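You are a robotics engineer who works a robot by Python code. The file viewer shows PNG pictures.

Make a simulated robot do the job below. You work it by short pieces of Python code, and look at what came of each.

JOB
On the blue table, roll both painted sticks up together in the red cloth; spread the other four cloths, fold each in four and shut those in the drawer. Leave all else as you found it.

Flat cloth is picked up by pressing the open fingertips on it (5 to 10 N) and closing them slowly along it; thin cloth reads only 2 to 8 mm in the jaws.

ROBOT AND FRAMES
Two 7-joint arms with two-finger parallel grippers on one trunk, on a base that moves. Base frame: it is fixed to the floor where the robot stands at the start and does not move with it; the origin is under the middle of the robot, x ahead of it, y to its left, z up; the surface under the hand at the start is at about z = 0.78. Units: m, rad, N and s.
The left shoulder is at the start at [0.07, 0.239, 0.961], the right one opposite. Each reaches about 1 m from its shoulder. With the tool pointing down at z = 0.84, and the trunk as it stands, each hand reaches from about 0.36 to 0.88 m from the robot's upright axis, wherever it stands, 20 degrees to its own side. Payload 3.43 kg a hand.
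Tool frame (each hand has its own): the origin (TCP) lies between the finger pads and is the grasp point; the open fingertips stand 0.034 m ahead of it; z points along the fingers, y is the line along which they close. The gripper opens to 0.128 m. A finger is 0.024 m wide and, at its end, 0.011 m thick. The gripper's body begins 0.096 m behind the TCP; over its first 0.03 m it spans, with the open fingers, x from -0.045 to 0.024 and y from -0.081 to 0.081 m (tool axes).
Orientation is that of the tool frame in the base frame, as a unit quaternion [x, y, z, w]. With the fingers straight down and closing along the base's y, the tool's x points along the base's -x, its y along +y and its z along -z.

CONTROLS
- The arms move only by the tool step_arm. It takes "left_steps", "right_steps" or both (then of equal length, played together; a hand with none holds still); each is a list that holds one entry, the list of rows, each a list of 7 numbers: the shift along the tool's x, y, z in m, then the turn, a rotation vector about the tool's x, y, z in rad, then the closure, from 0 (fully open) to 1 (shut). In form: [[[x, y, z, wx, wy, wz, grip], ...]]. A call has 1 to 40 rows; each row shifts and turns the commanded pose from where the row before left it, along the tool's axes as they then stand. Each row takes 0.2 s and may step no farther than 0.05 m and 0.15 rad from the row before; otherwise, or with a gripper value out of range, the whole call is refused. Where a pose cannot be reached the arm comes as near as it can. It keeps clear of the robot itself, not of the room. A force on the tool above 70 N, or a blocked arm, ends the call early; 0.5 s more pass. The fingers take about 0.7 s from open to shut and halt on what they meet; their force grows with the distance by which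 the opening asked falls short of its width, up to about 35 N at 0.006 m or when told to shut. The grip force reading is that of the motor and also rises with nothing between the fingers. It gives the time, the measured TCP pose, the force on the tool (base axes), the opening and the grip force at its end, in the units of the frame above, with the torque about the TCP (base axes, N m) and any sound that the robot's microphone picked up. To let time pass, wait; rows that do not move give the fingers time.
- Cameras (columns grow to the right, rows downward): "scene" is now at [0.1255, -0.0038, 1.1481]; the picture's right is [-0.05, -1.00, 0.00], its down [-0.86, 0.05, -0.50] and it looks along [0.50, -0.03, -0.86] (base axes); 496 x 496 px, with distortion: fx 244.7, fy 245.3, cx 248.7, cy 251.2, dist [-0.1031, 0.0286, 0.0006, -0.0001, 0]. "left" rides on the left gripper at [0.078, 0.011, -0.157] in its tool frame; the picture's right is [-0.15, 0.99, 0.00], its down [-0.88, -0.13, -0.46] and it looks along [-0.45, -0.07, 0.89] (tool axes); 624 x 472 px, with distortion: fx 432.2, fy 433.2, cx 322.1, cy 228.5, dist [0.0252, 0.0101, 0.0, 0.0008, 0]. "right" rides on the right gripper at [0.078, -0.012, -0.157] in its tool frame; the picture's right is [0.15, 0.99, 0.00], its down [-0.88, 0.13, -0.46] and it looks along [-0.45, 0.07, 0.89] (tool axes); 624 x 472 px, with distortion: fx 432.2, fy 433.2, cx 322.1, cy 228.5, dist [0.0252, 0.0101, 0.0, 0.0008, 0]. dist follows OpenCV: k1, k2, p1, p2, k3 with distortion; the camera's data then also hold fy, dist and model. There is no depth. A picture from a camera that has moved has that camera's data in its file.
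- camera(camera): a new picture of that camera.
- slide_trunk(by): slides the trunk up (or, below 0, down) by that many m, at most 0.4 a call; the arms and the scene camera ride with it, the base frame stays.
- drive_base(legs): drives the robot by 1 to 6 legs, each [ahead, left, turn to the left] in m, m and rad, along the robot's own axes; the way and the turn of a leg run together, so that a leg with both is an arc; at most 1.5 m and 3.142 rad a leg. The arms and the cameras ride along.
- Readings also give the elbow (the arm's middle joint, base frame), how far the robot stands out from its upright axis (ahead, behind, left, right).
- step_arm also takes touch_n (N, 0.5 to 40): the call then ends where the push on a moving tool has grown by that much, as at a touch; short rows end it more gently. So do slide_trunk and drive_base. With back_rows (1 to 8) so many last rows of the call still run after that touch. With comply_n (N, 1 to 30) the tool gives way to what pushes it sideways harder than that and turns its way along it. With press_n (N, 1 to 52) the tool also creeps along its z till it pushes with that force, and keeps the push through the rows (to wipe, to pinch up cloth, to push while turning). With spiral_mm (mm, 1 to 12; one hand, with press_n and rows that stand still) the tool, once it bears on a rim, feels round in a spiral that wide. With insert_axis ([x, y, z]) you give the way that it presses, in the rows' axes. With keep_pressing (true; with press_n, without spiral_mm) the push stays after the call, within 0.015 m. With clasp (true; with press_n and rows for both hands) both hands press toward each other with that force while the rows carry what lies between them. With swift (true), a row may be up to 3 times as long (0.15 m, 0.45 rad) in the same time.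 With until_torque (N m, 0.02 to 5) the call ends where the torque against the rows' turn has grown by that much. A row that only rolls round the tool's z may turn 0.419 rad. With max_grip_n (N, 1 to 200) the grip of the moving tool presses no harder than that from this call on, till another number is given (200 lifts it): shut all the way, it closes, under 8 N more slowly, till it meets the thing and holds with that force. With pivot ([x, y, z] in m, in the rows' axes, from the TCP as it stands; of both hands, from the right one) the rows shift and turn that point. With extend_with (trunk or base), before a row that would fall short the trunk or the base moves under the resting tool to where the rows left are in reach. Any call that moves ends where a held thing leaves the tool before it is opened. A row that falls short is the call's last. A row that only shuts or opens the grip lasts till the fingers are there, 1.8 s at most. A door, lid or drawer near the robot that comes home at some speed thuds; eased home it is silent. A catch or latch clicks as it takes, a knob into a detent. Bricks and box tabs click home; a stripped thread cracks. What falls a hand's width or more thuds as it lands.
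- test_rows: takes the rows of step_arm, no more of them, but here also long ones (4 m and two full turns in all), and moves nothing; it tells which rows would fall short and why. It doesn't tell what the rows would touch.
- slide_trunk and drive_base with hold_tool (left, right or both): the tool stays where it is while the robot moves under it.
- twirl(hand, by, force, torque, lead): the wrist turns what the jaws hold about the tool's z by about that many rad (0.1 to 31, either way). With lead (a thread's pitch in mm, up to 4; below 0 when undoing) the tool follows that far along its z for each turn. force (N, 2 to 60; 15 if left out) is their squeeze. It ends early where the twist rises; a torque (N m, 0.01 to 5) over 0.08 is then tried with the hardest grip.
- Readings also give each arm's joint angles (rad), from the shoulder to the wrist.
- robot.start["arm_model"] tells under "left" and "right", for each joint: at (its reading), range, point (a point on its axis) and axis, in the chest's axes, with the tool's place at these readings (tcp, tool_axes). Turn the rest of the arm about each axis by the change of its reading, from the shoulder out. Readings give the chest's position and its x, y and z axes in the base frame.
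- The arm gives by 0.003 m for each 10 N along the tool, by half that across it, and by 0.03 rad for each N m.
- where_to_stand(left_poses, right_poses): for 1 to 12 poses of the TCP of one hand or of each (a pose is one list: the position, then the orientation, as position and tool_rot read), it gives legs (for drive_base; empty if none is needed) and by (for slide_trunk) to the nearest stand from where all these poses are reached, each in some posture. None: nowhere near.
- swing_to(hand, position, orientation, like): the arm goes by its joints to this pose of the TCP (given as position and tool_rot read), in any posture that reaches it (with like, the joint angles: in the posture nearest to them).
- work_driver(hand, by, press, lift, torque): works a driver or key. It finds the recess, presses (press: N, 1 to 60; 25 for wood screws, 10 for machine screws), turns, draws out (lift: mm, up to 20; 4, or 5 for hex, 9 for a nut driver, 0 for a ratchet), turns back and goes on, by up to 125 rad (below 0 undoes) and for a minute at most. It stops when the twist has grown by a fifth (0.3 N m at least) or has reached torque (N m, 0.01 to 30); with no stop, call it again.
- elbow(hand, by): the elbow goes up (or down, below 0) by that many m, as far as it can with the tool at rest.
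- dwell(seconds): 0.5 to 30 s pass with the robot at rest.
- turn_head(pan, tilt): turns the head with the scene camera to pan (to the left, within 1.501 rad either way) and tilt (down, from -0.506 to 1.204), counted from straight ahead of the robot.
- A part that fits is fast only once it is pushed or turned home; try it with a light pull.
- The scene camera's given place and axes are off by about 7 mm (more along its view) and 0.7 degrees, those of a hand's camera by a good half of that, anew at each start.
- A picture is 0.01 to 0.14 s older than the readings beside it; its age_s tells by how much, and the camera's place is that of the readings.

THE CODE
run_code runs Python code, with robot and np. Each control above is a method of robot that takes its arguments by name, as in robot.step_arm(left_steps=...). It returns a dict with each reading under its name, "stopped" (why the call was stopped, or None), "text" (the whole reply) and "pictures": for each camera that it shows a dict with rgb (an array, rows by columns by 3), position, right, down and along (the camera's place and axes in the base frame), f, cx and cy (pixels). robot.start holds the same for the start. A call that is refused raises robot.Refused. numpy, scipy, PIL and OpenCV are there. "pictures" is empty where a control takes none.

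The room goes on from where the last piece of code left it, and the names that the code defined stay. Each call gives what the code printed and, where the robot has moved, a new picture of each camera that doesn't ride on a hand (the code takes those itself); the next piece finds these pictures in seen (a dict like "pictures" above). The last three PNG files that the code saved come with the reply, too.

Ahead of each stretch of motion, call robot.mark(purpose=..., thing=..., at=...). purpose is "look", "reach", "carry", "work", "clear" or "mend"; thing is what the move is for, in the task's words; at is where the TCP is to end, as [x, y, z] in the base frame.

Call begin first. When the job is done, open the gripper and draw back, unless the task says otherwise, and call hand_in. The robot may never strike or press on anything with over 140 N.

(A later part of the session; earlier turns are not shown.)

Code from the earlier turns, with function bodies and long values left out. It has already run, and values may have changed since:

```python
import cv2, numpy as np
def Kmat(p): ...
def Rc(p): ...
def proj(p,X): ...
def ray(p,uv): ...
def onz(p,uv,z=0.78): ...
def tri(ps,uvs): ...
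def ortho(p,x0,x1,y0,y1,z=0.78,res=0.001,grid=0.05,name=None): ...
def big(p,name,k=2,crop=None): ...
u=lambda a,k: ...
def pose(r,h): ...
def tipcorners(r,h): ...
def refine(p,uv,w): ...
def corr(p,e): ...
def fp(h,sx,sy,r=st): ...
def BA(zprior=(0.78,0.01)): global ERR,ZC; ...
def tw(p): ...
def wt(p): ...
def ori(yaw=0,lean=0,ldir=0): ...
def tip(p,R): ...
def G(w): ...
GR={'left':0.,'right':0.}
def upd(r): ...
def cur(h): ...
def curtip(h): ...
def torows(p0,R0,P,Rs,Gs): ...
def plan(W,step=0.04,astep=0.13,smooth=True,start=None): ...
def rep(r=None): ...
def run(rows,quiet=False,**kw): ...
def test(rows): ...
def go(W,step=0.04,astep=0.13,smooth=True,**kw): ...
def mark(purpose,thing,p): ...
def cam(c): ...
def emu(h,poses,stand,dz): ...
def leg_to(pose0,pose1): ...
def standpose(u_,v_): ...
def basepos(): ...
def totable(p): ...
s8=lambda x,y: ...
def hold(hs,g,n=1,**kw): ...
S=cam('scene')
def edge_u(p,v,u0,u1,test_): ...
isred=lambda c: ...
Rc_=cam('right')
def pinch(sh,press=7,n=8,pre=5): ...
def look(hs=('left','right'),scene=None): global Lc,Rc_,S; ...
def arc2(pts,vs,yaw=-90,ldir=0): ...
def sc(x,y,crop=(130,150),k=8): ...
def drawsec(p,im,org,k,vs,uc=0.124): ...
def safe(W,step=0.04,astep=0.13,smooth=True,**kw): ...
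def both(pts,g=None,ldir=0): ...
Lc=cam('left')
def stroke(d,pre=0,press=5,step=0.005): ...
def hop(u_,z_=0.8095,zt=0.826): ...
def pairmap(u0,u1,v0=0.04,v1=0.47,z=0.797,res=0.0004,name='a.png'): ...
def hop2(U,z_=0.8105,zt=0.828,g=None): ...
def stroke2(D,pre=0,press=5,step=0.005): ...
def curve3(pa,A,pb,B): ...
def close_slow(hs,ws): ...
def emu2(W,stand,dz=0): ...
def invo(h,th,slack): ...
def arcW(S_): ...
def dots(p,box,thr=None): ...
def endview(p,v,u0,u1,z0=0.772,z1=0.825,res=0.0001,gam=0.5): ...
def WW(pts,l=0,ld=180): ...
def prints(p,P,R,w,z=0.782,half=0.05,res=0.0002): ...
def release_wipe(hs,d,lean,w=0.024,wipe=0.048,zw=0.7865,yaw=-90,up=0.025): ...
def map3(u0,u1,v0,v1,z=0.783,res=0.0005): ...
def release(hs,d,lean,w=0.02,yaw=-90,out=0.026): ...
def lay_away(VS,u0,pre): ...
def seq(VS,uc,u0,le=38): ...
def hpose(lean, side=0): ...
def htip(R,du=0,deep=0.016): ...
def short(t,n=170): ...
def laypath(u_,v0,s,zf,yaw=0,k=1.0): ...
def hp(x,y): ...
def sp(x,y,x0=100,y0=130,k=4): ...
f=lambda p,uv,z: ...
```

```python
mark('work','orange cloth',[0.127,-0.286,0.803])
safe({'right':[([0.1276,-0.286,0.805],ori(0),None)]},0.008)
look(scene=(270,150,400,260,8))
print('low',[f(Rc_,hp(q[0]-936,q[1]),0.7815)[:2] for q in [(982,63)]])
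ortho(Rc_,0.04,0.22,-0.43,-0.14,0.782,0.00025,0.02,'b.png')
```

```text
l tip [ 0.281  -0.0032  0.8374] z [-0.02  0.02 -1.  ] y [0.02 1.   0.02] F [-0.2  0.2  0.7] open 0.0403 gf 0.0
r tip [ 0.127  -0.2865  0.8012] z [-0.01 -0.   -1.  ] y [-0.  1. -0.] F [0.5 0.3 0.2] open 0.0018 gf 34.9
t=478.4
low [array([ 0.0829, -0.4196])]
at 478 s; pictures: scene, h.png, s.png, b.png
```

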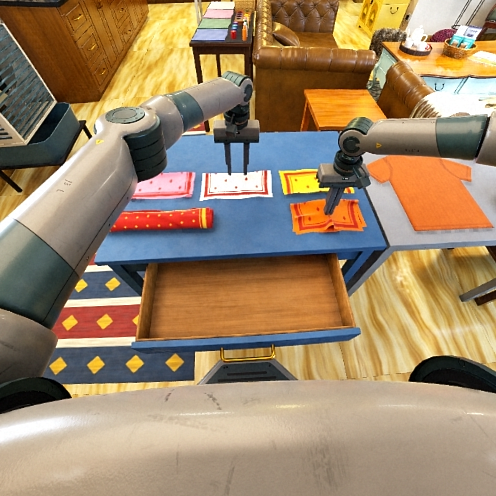

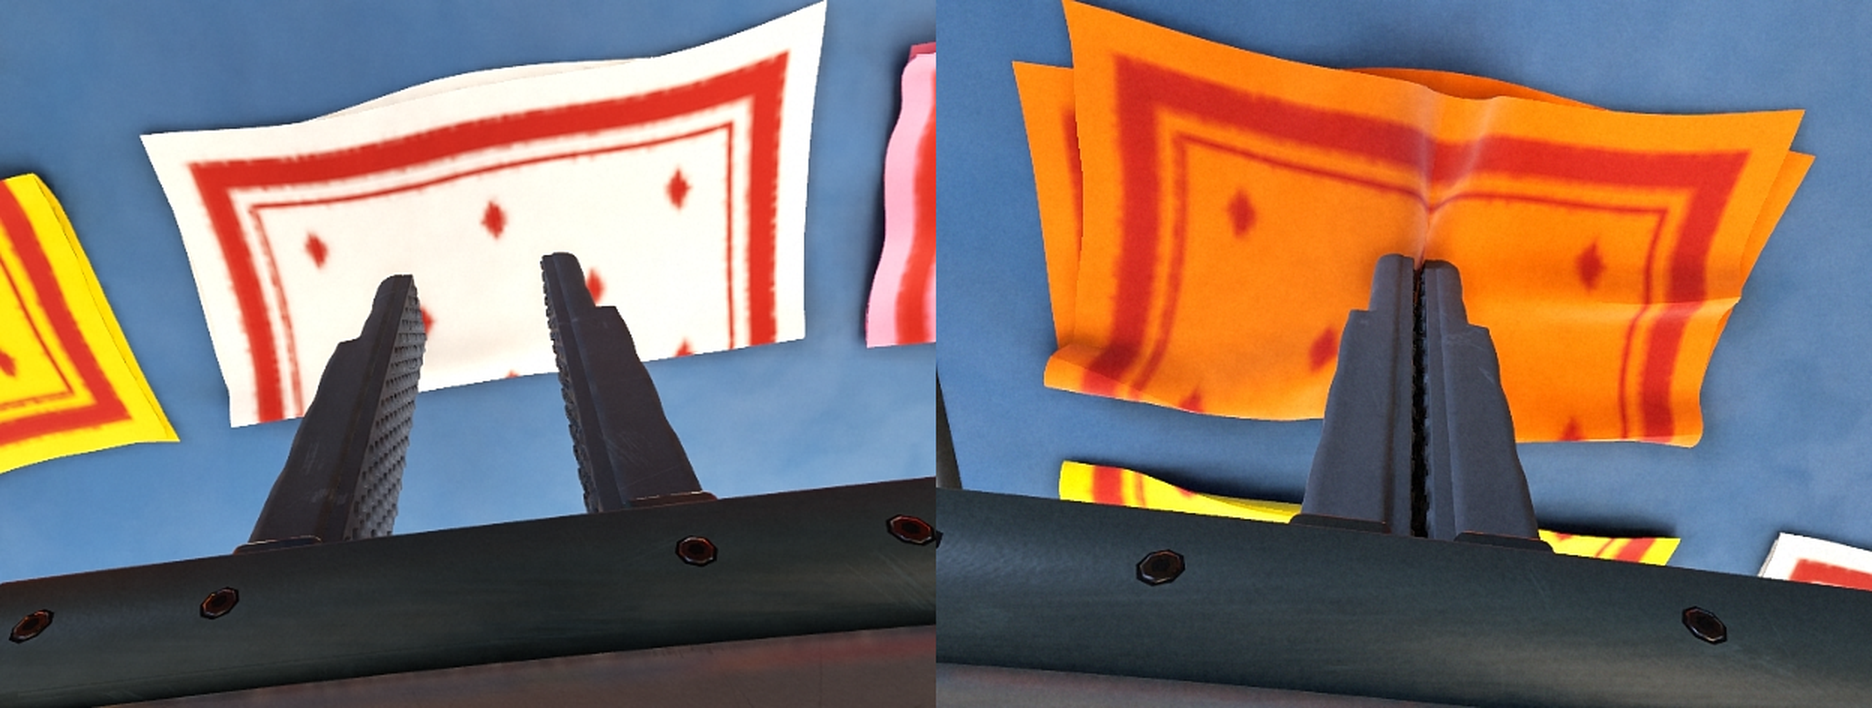

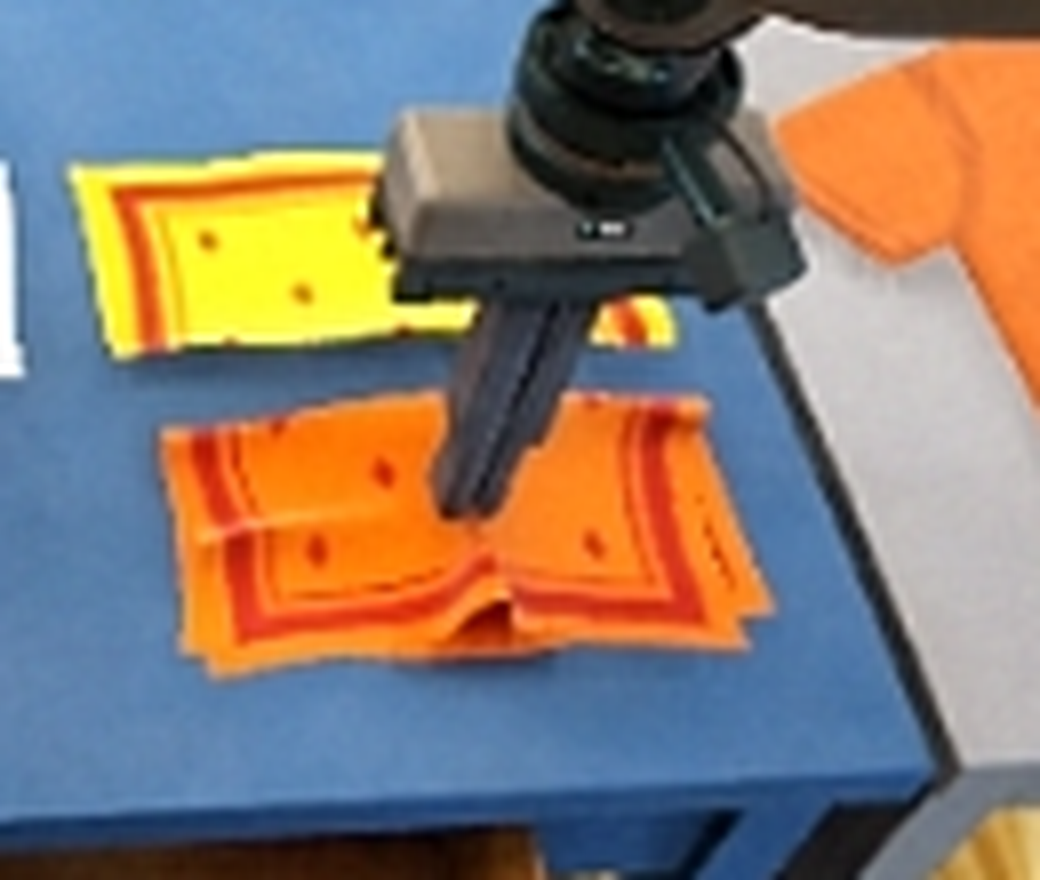

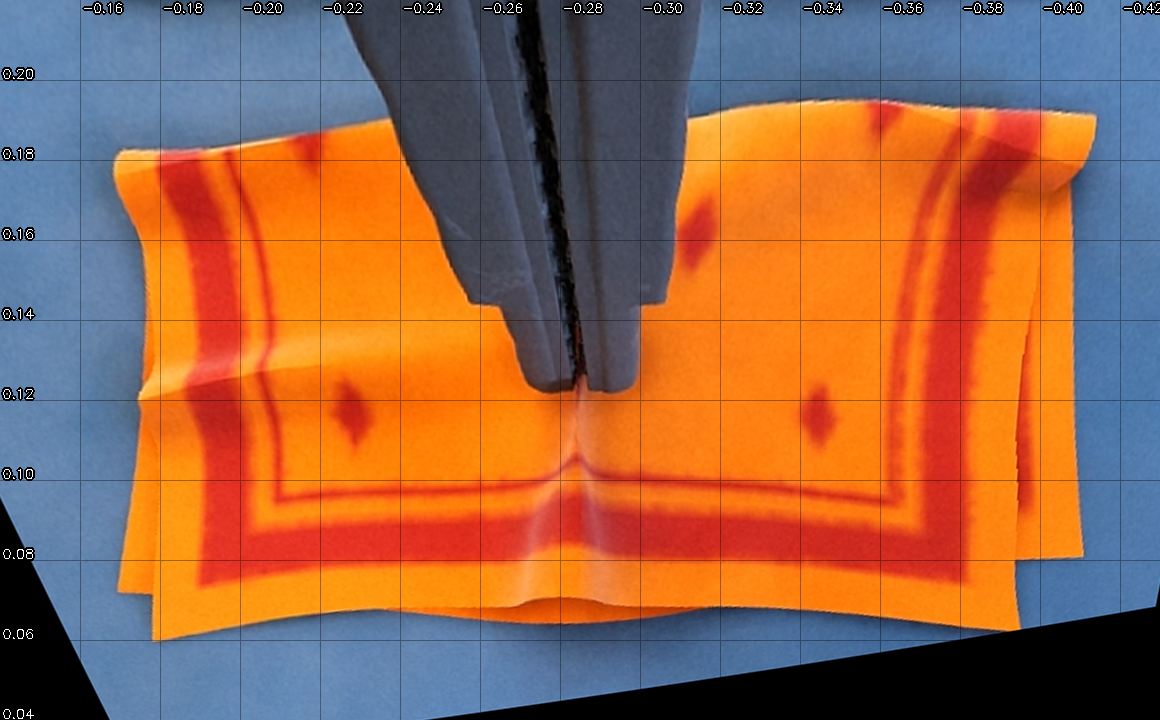

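```python
mark('mend','orange cloth',[0.127,-0.286,0.782])
safe({'right':[([0.1276,-0.286,0.7875],ori(0),None)]},0.008)
g1=G(0.038)
rows={'right':[[0,0,0,0,0,0,1.0]]*3+[[0,0,0,0,0,0,float(1+(g1-1)*(i+1)/6)] for i in range(6)]+[[0,0,0,0,0,0,float(g1)]]}
r=run(rows,press_n=4);rep(r)
e=curtip('right')
safe({'right':[([0.127,-0.286,0.792],ori(0),g1),([0.127,-0.286,0.795],ori(0),G(0.085))]},[0.006,0.0012])
look(scene=(270,150,400,260,8))
ortho(Rc_,0.04,0.22,-0.43,-0.14,0.782,0.00025,0.02,'b.png')
```

```text
l tip [ 0.2809 -0.0034  0.8373] z [-0.02  0.02 -1.  ] y [0.02 1.   0.02] F [0.1 0.2 0.6] open 0.0403 gf 0.1
r tip [ 0.128  -0.2857  0.7875] z [-0. -0. -1.] y [-0.  1. -0.] F [-0.2  0.   0.3] open 0.0018 gf 34.9
t=479.7
  t=487.8 right joints allow a turn about the tool's z of: [5.236, -0.698]
l tip [ 0.2807 -0.003   0.8378] z [-0.02  0.02 -1.  ] y [0.02 1.   0.02] F [0.1 0.1 0.8] open 0.0403 gf 0.0
r tip [ 0.1277 -0.2854  0.7816] z [-0.  0. -1.] y [0. 1. 0.] F [-0.6 -1.1  5. ] open 0.0384 gf 0.4
l tip [ 0.2809 -0.0031  0.8374] z [-0.02  0.02 -1.  ] y [0.02 1.   0.02] F [-0.2 -0.1  0.2] open 0.0403 gf 0.1
r tip [ 0.1271 -0.2861  0.7921] z [ 0. -0. -1.] y [ 0.  1. -0.] F [-0.2 -0.1  0.3] open 0.0846 gf 0.0
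t=489.5
at 489 s; pictures: scene, h.png, s.png, b.png
```

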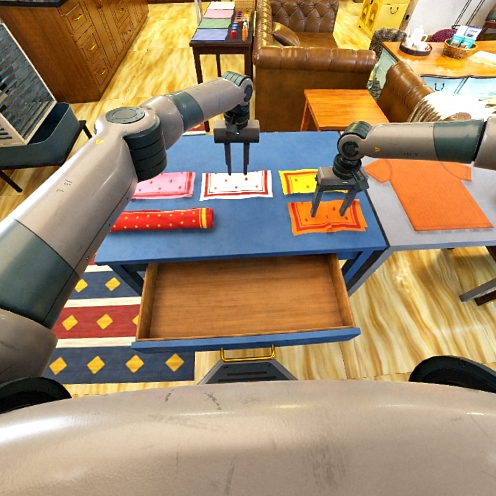

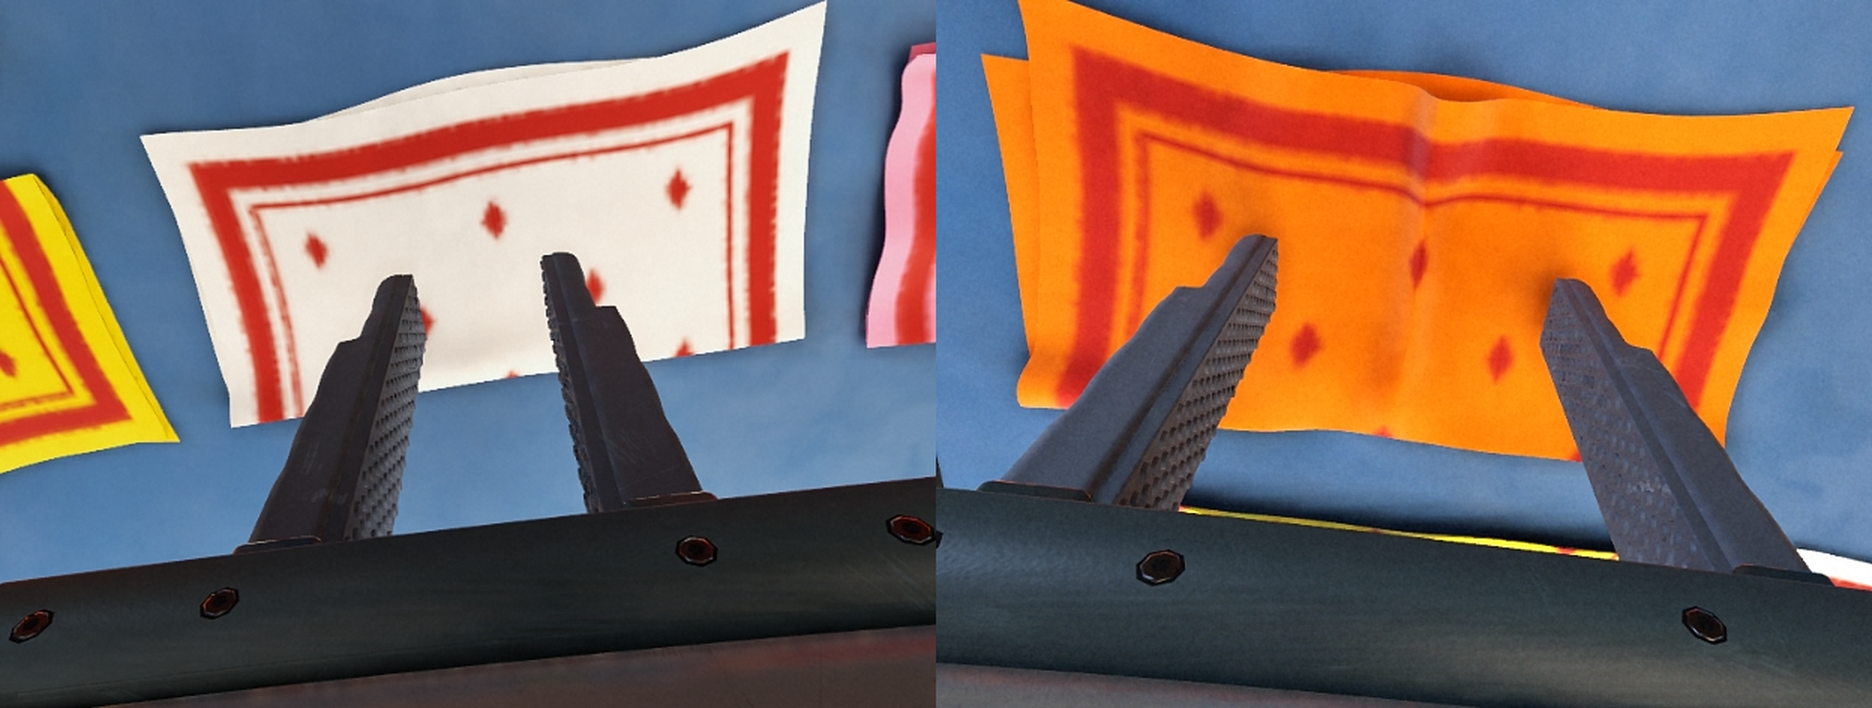

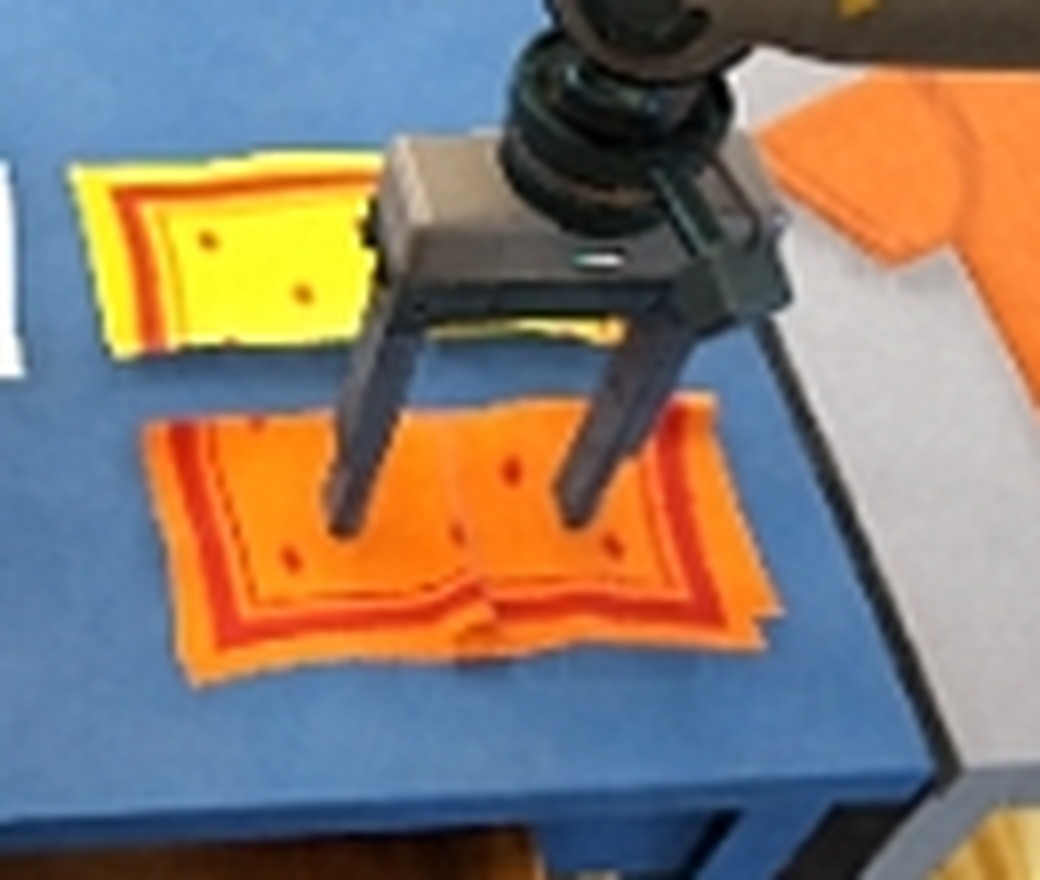

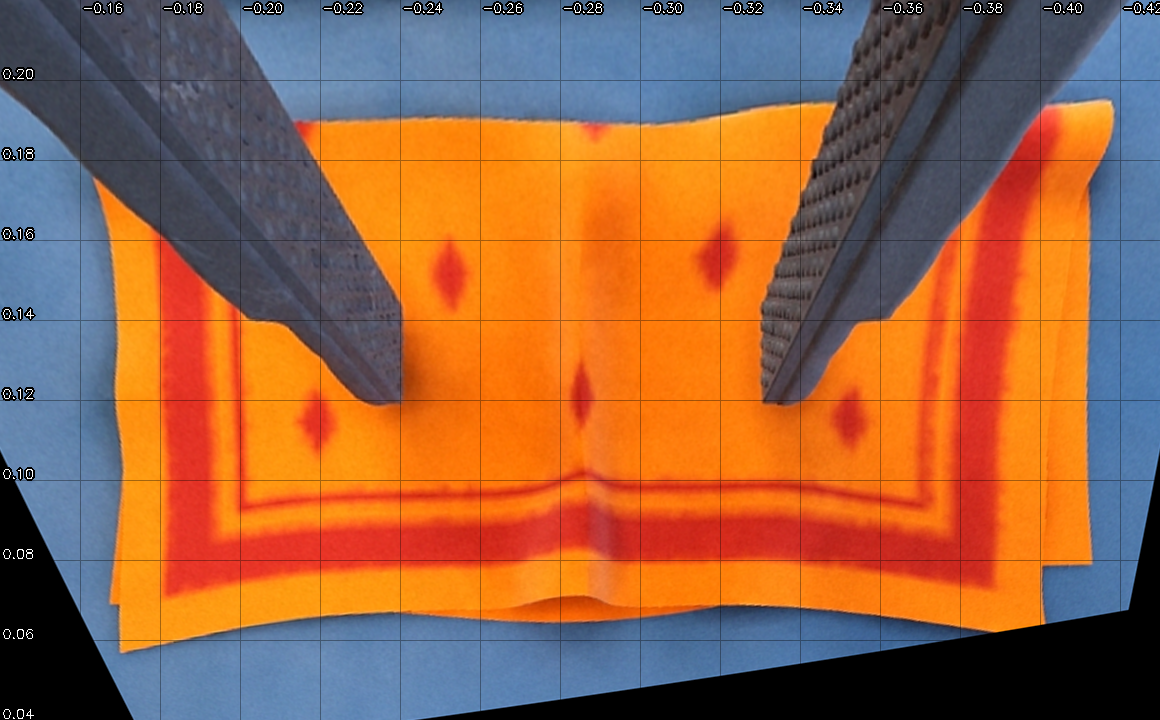

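```python
mark('work','orange cloth',[0.13,-0.287,0.782])
safe({'right':[([0.130,-0.287,0.7845],ori(0),None)]},0.006)
g0=GR['right'];g1=G(0.045)
rows={'right':[[0,0,0,0,0,0,g0]]*4+[[0,0,0,0,0,0,float(g0+(g1-g0)*(i+1)/8)] for i in range(8)]}
r=run(rows,press_n=10);rep(r)
look(scene=(270,150,400,260,8))
ortho(Rc_,0.04,0.22,-0.43,-0.14,0.782,0.00025,0.02,'b.png')
```

```text
l tip [ 0.2808 -0.0032  0.8373] z [-0.02  0.02 -1.  ] y [0.02 1.   0.02] F [ 0.3 -0.1  0.3] open 0.0403 gf 0.1
r tip [ 0.1301 -0.2866  0.7851] z [ 0. -0. -1.] y [-0.  1. -0.] F [ 0.1 -0.6  0.3] open 0.0846 gf 0.0
t=490.6
  t=493.9 right joints allow a turn about the tool's z of: [5.236, -0.698]
l tip [ 0.2805 -0.003   0.8375] z [-0.02  0.02 -1.  ] y [0.02 1.   0.02] F [0.2 0.1 0.2] open 0.0403 gf 0.1
r tip [ 0.1313 -0.2869  0.7816] z [ 0.01  0.   -1.  ] y [-0.01  1.    0.  ] F [-0.7 -0.3  9.5] open 0.043 gf 1.9
at 494 s; pictures: scene, h.png, s.png, b.png
```

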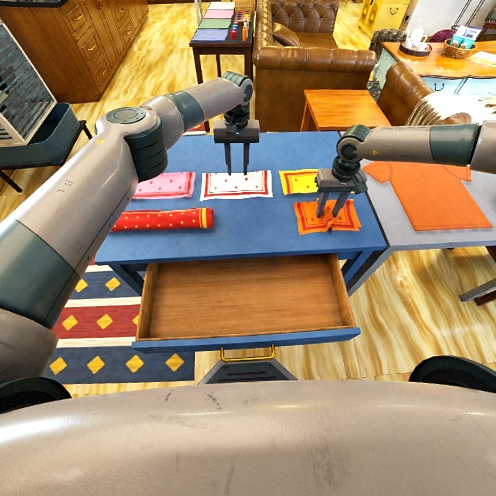

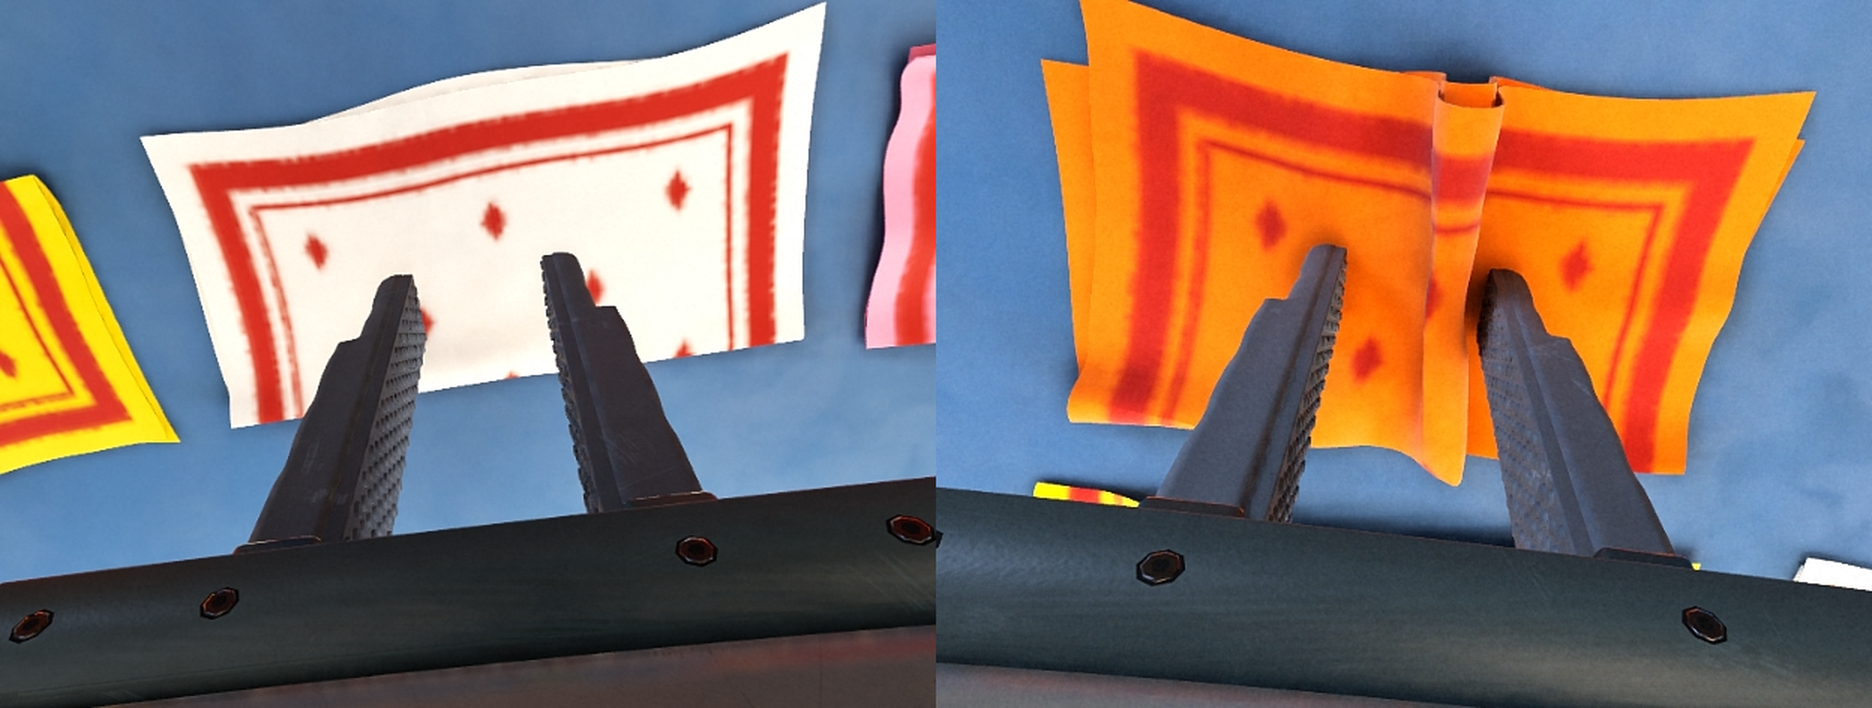

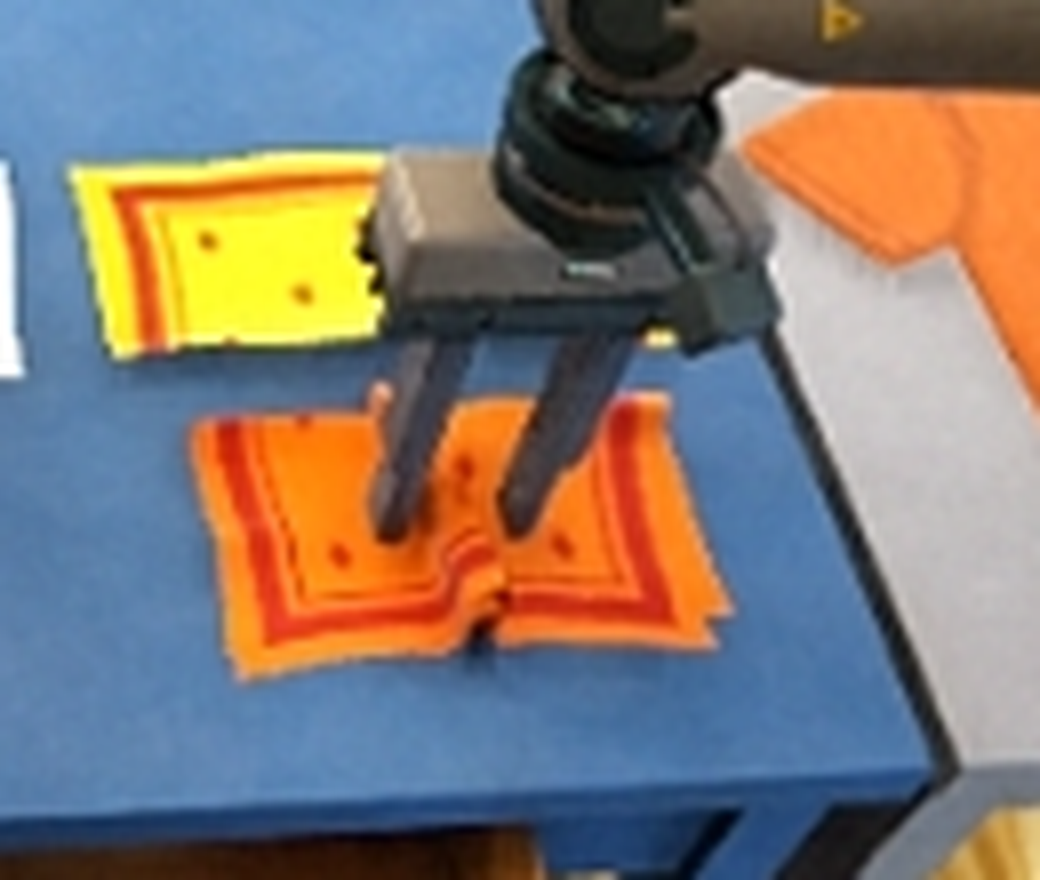

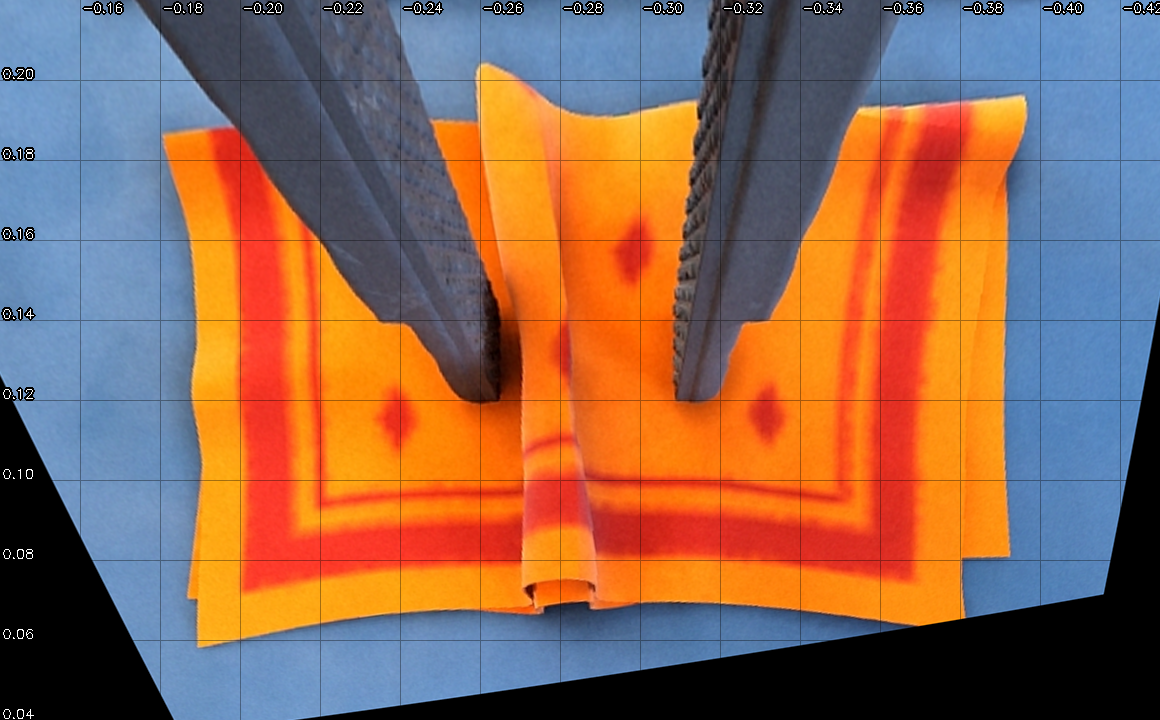

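```python
pinch({'right':[0,0,0]},pre=0,n=8,press=10)
look(scene=(270,150,400,260,8))
big(Rc_,'a.png',4,(200,10,460,340))
```

```text
t=497.5 right joints allow a turn about the tool's z of: [5.236, -0.698]
l tip [ 0.2804 -0.003   0.8376] z [-0.02  0.02 -1.  ] y [0.02 1.   0.02] F [0.2 0.5 0.3] open 0.0403 gf 0.1
r tip [ 0.1317 -0.2865  0.7829] z [ 0.01  0.   -1.  ] y [-0.  1.  0.] F [ 1.1 -0.7 10.9] open 0.0064 gf 30.1
at 498 s; pictures: scene, h.png, s.png, a.png
```

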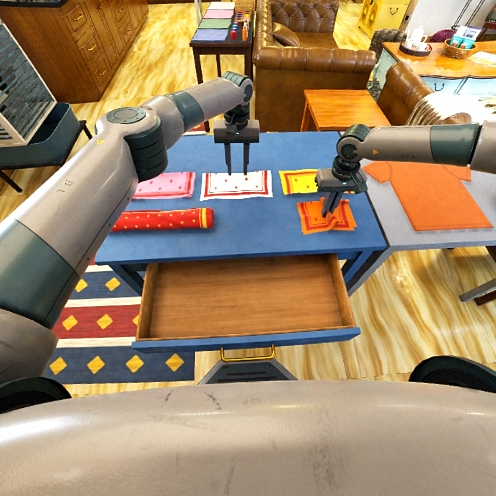

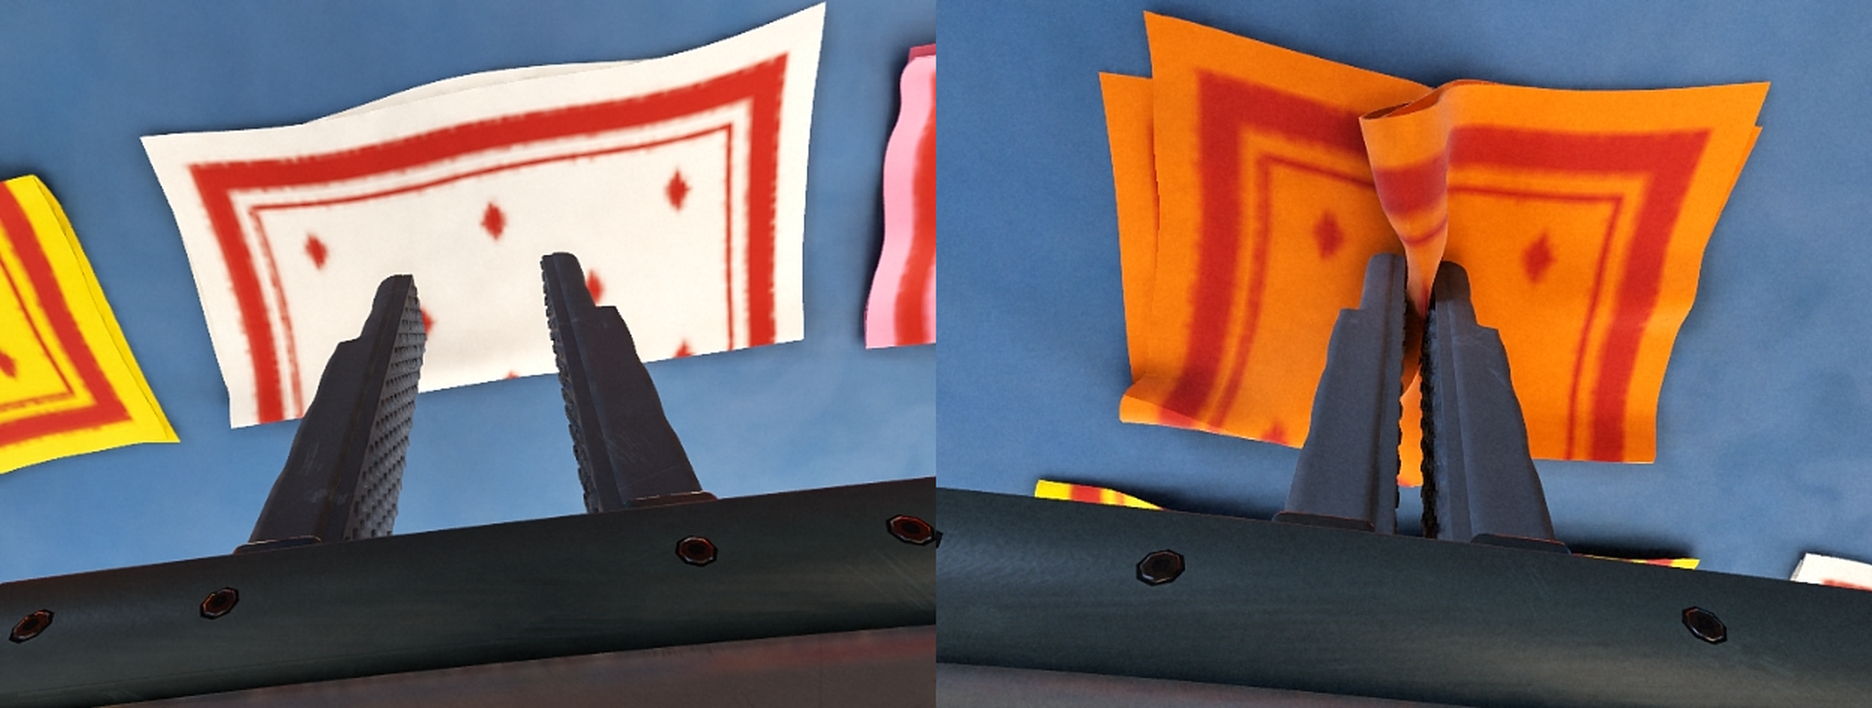

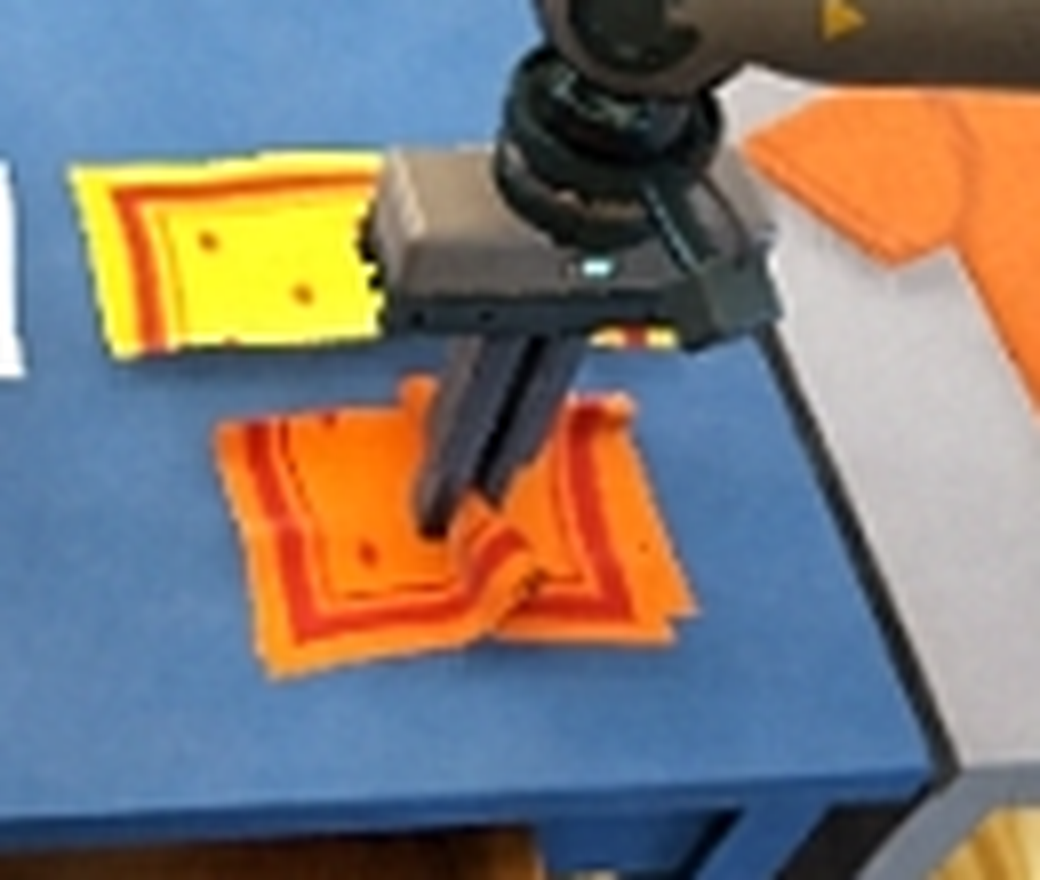

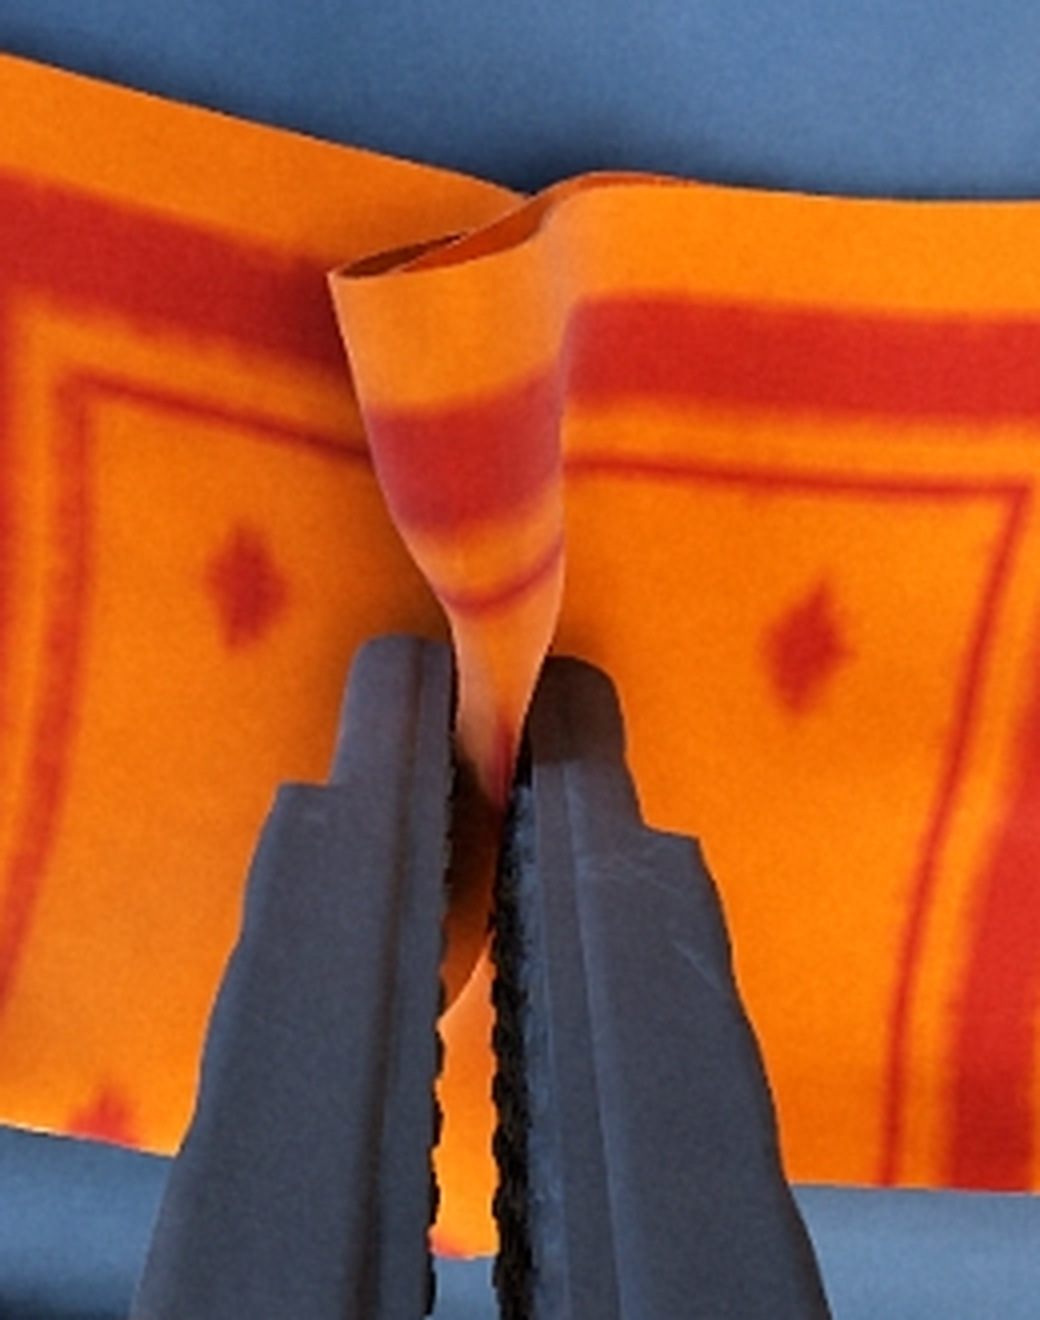

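```python
mark('work','orange cloth',[0.125,-0.286,0.895])
safe({'right':[([0.1315,-0.2865,0.845],ori(0),None),([0.1315,-0.2865,0.872],ori(0),None),([0.125,-0.2865,0.898],ori(0),None)]},[0.014,0.008,0.010])
look(scene=(280,150,400,260,8))
big(Rc_,'a.png',4,(200,10,460,340))
```

```text
l tip [ 0.2808 -0.0032  0.8374] z [-0.02  0.02 -1.  ] y [0.02 1.   0.02] F [-0.2 -0.5  0.5] open 0.0403 gf 0.1
r tip [ 0.1243 -0.2869  0.8924] z [-0.01 -0.01 -1.  ] y [ 0.    1.   -0.01] F [-0.3  0.  -0.1] open 0.0028 gf 16.7
t=500.5
at 501 s; pictures: scene, h.png, s.png, a.png
```

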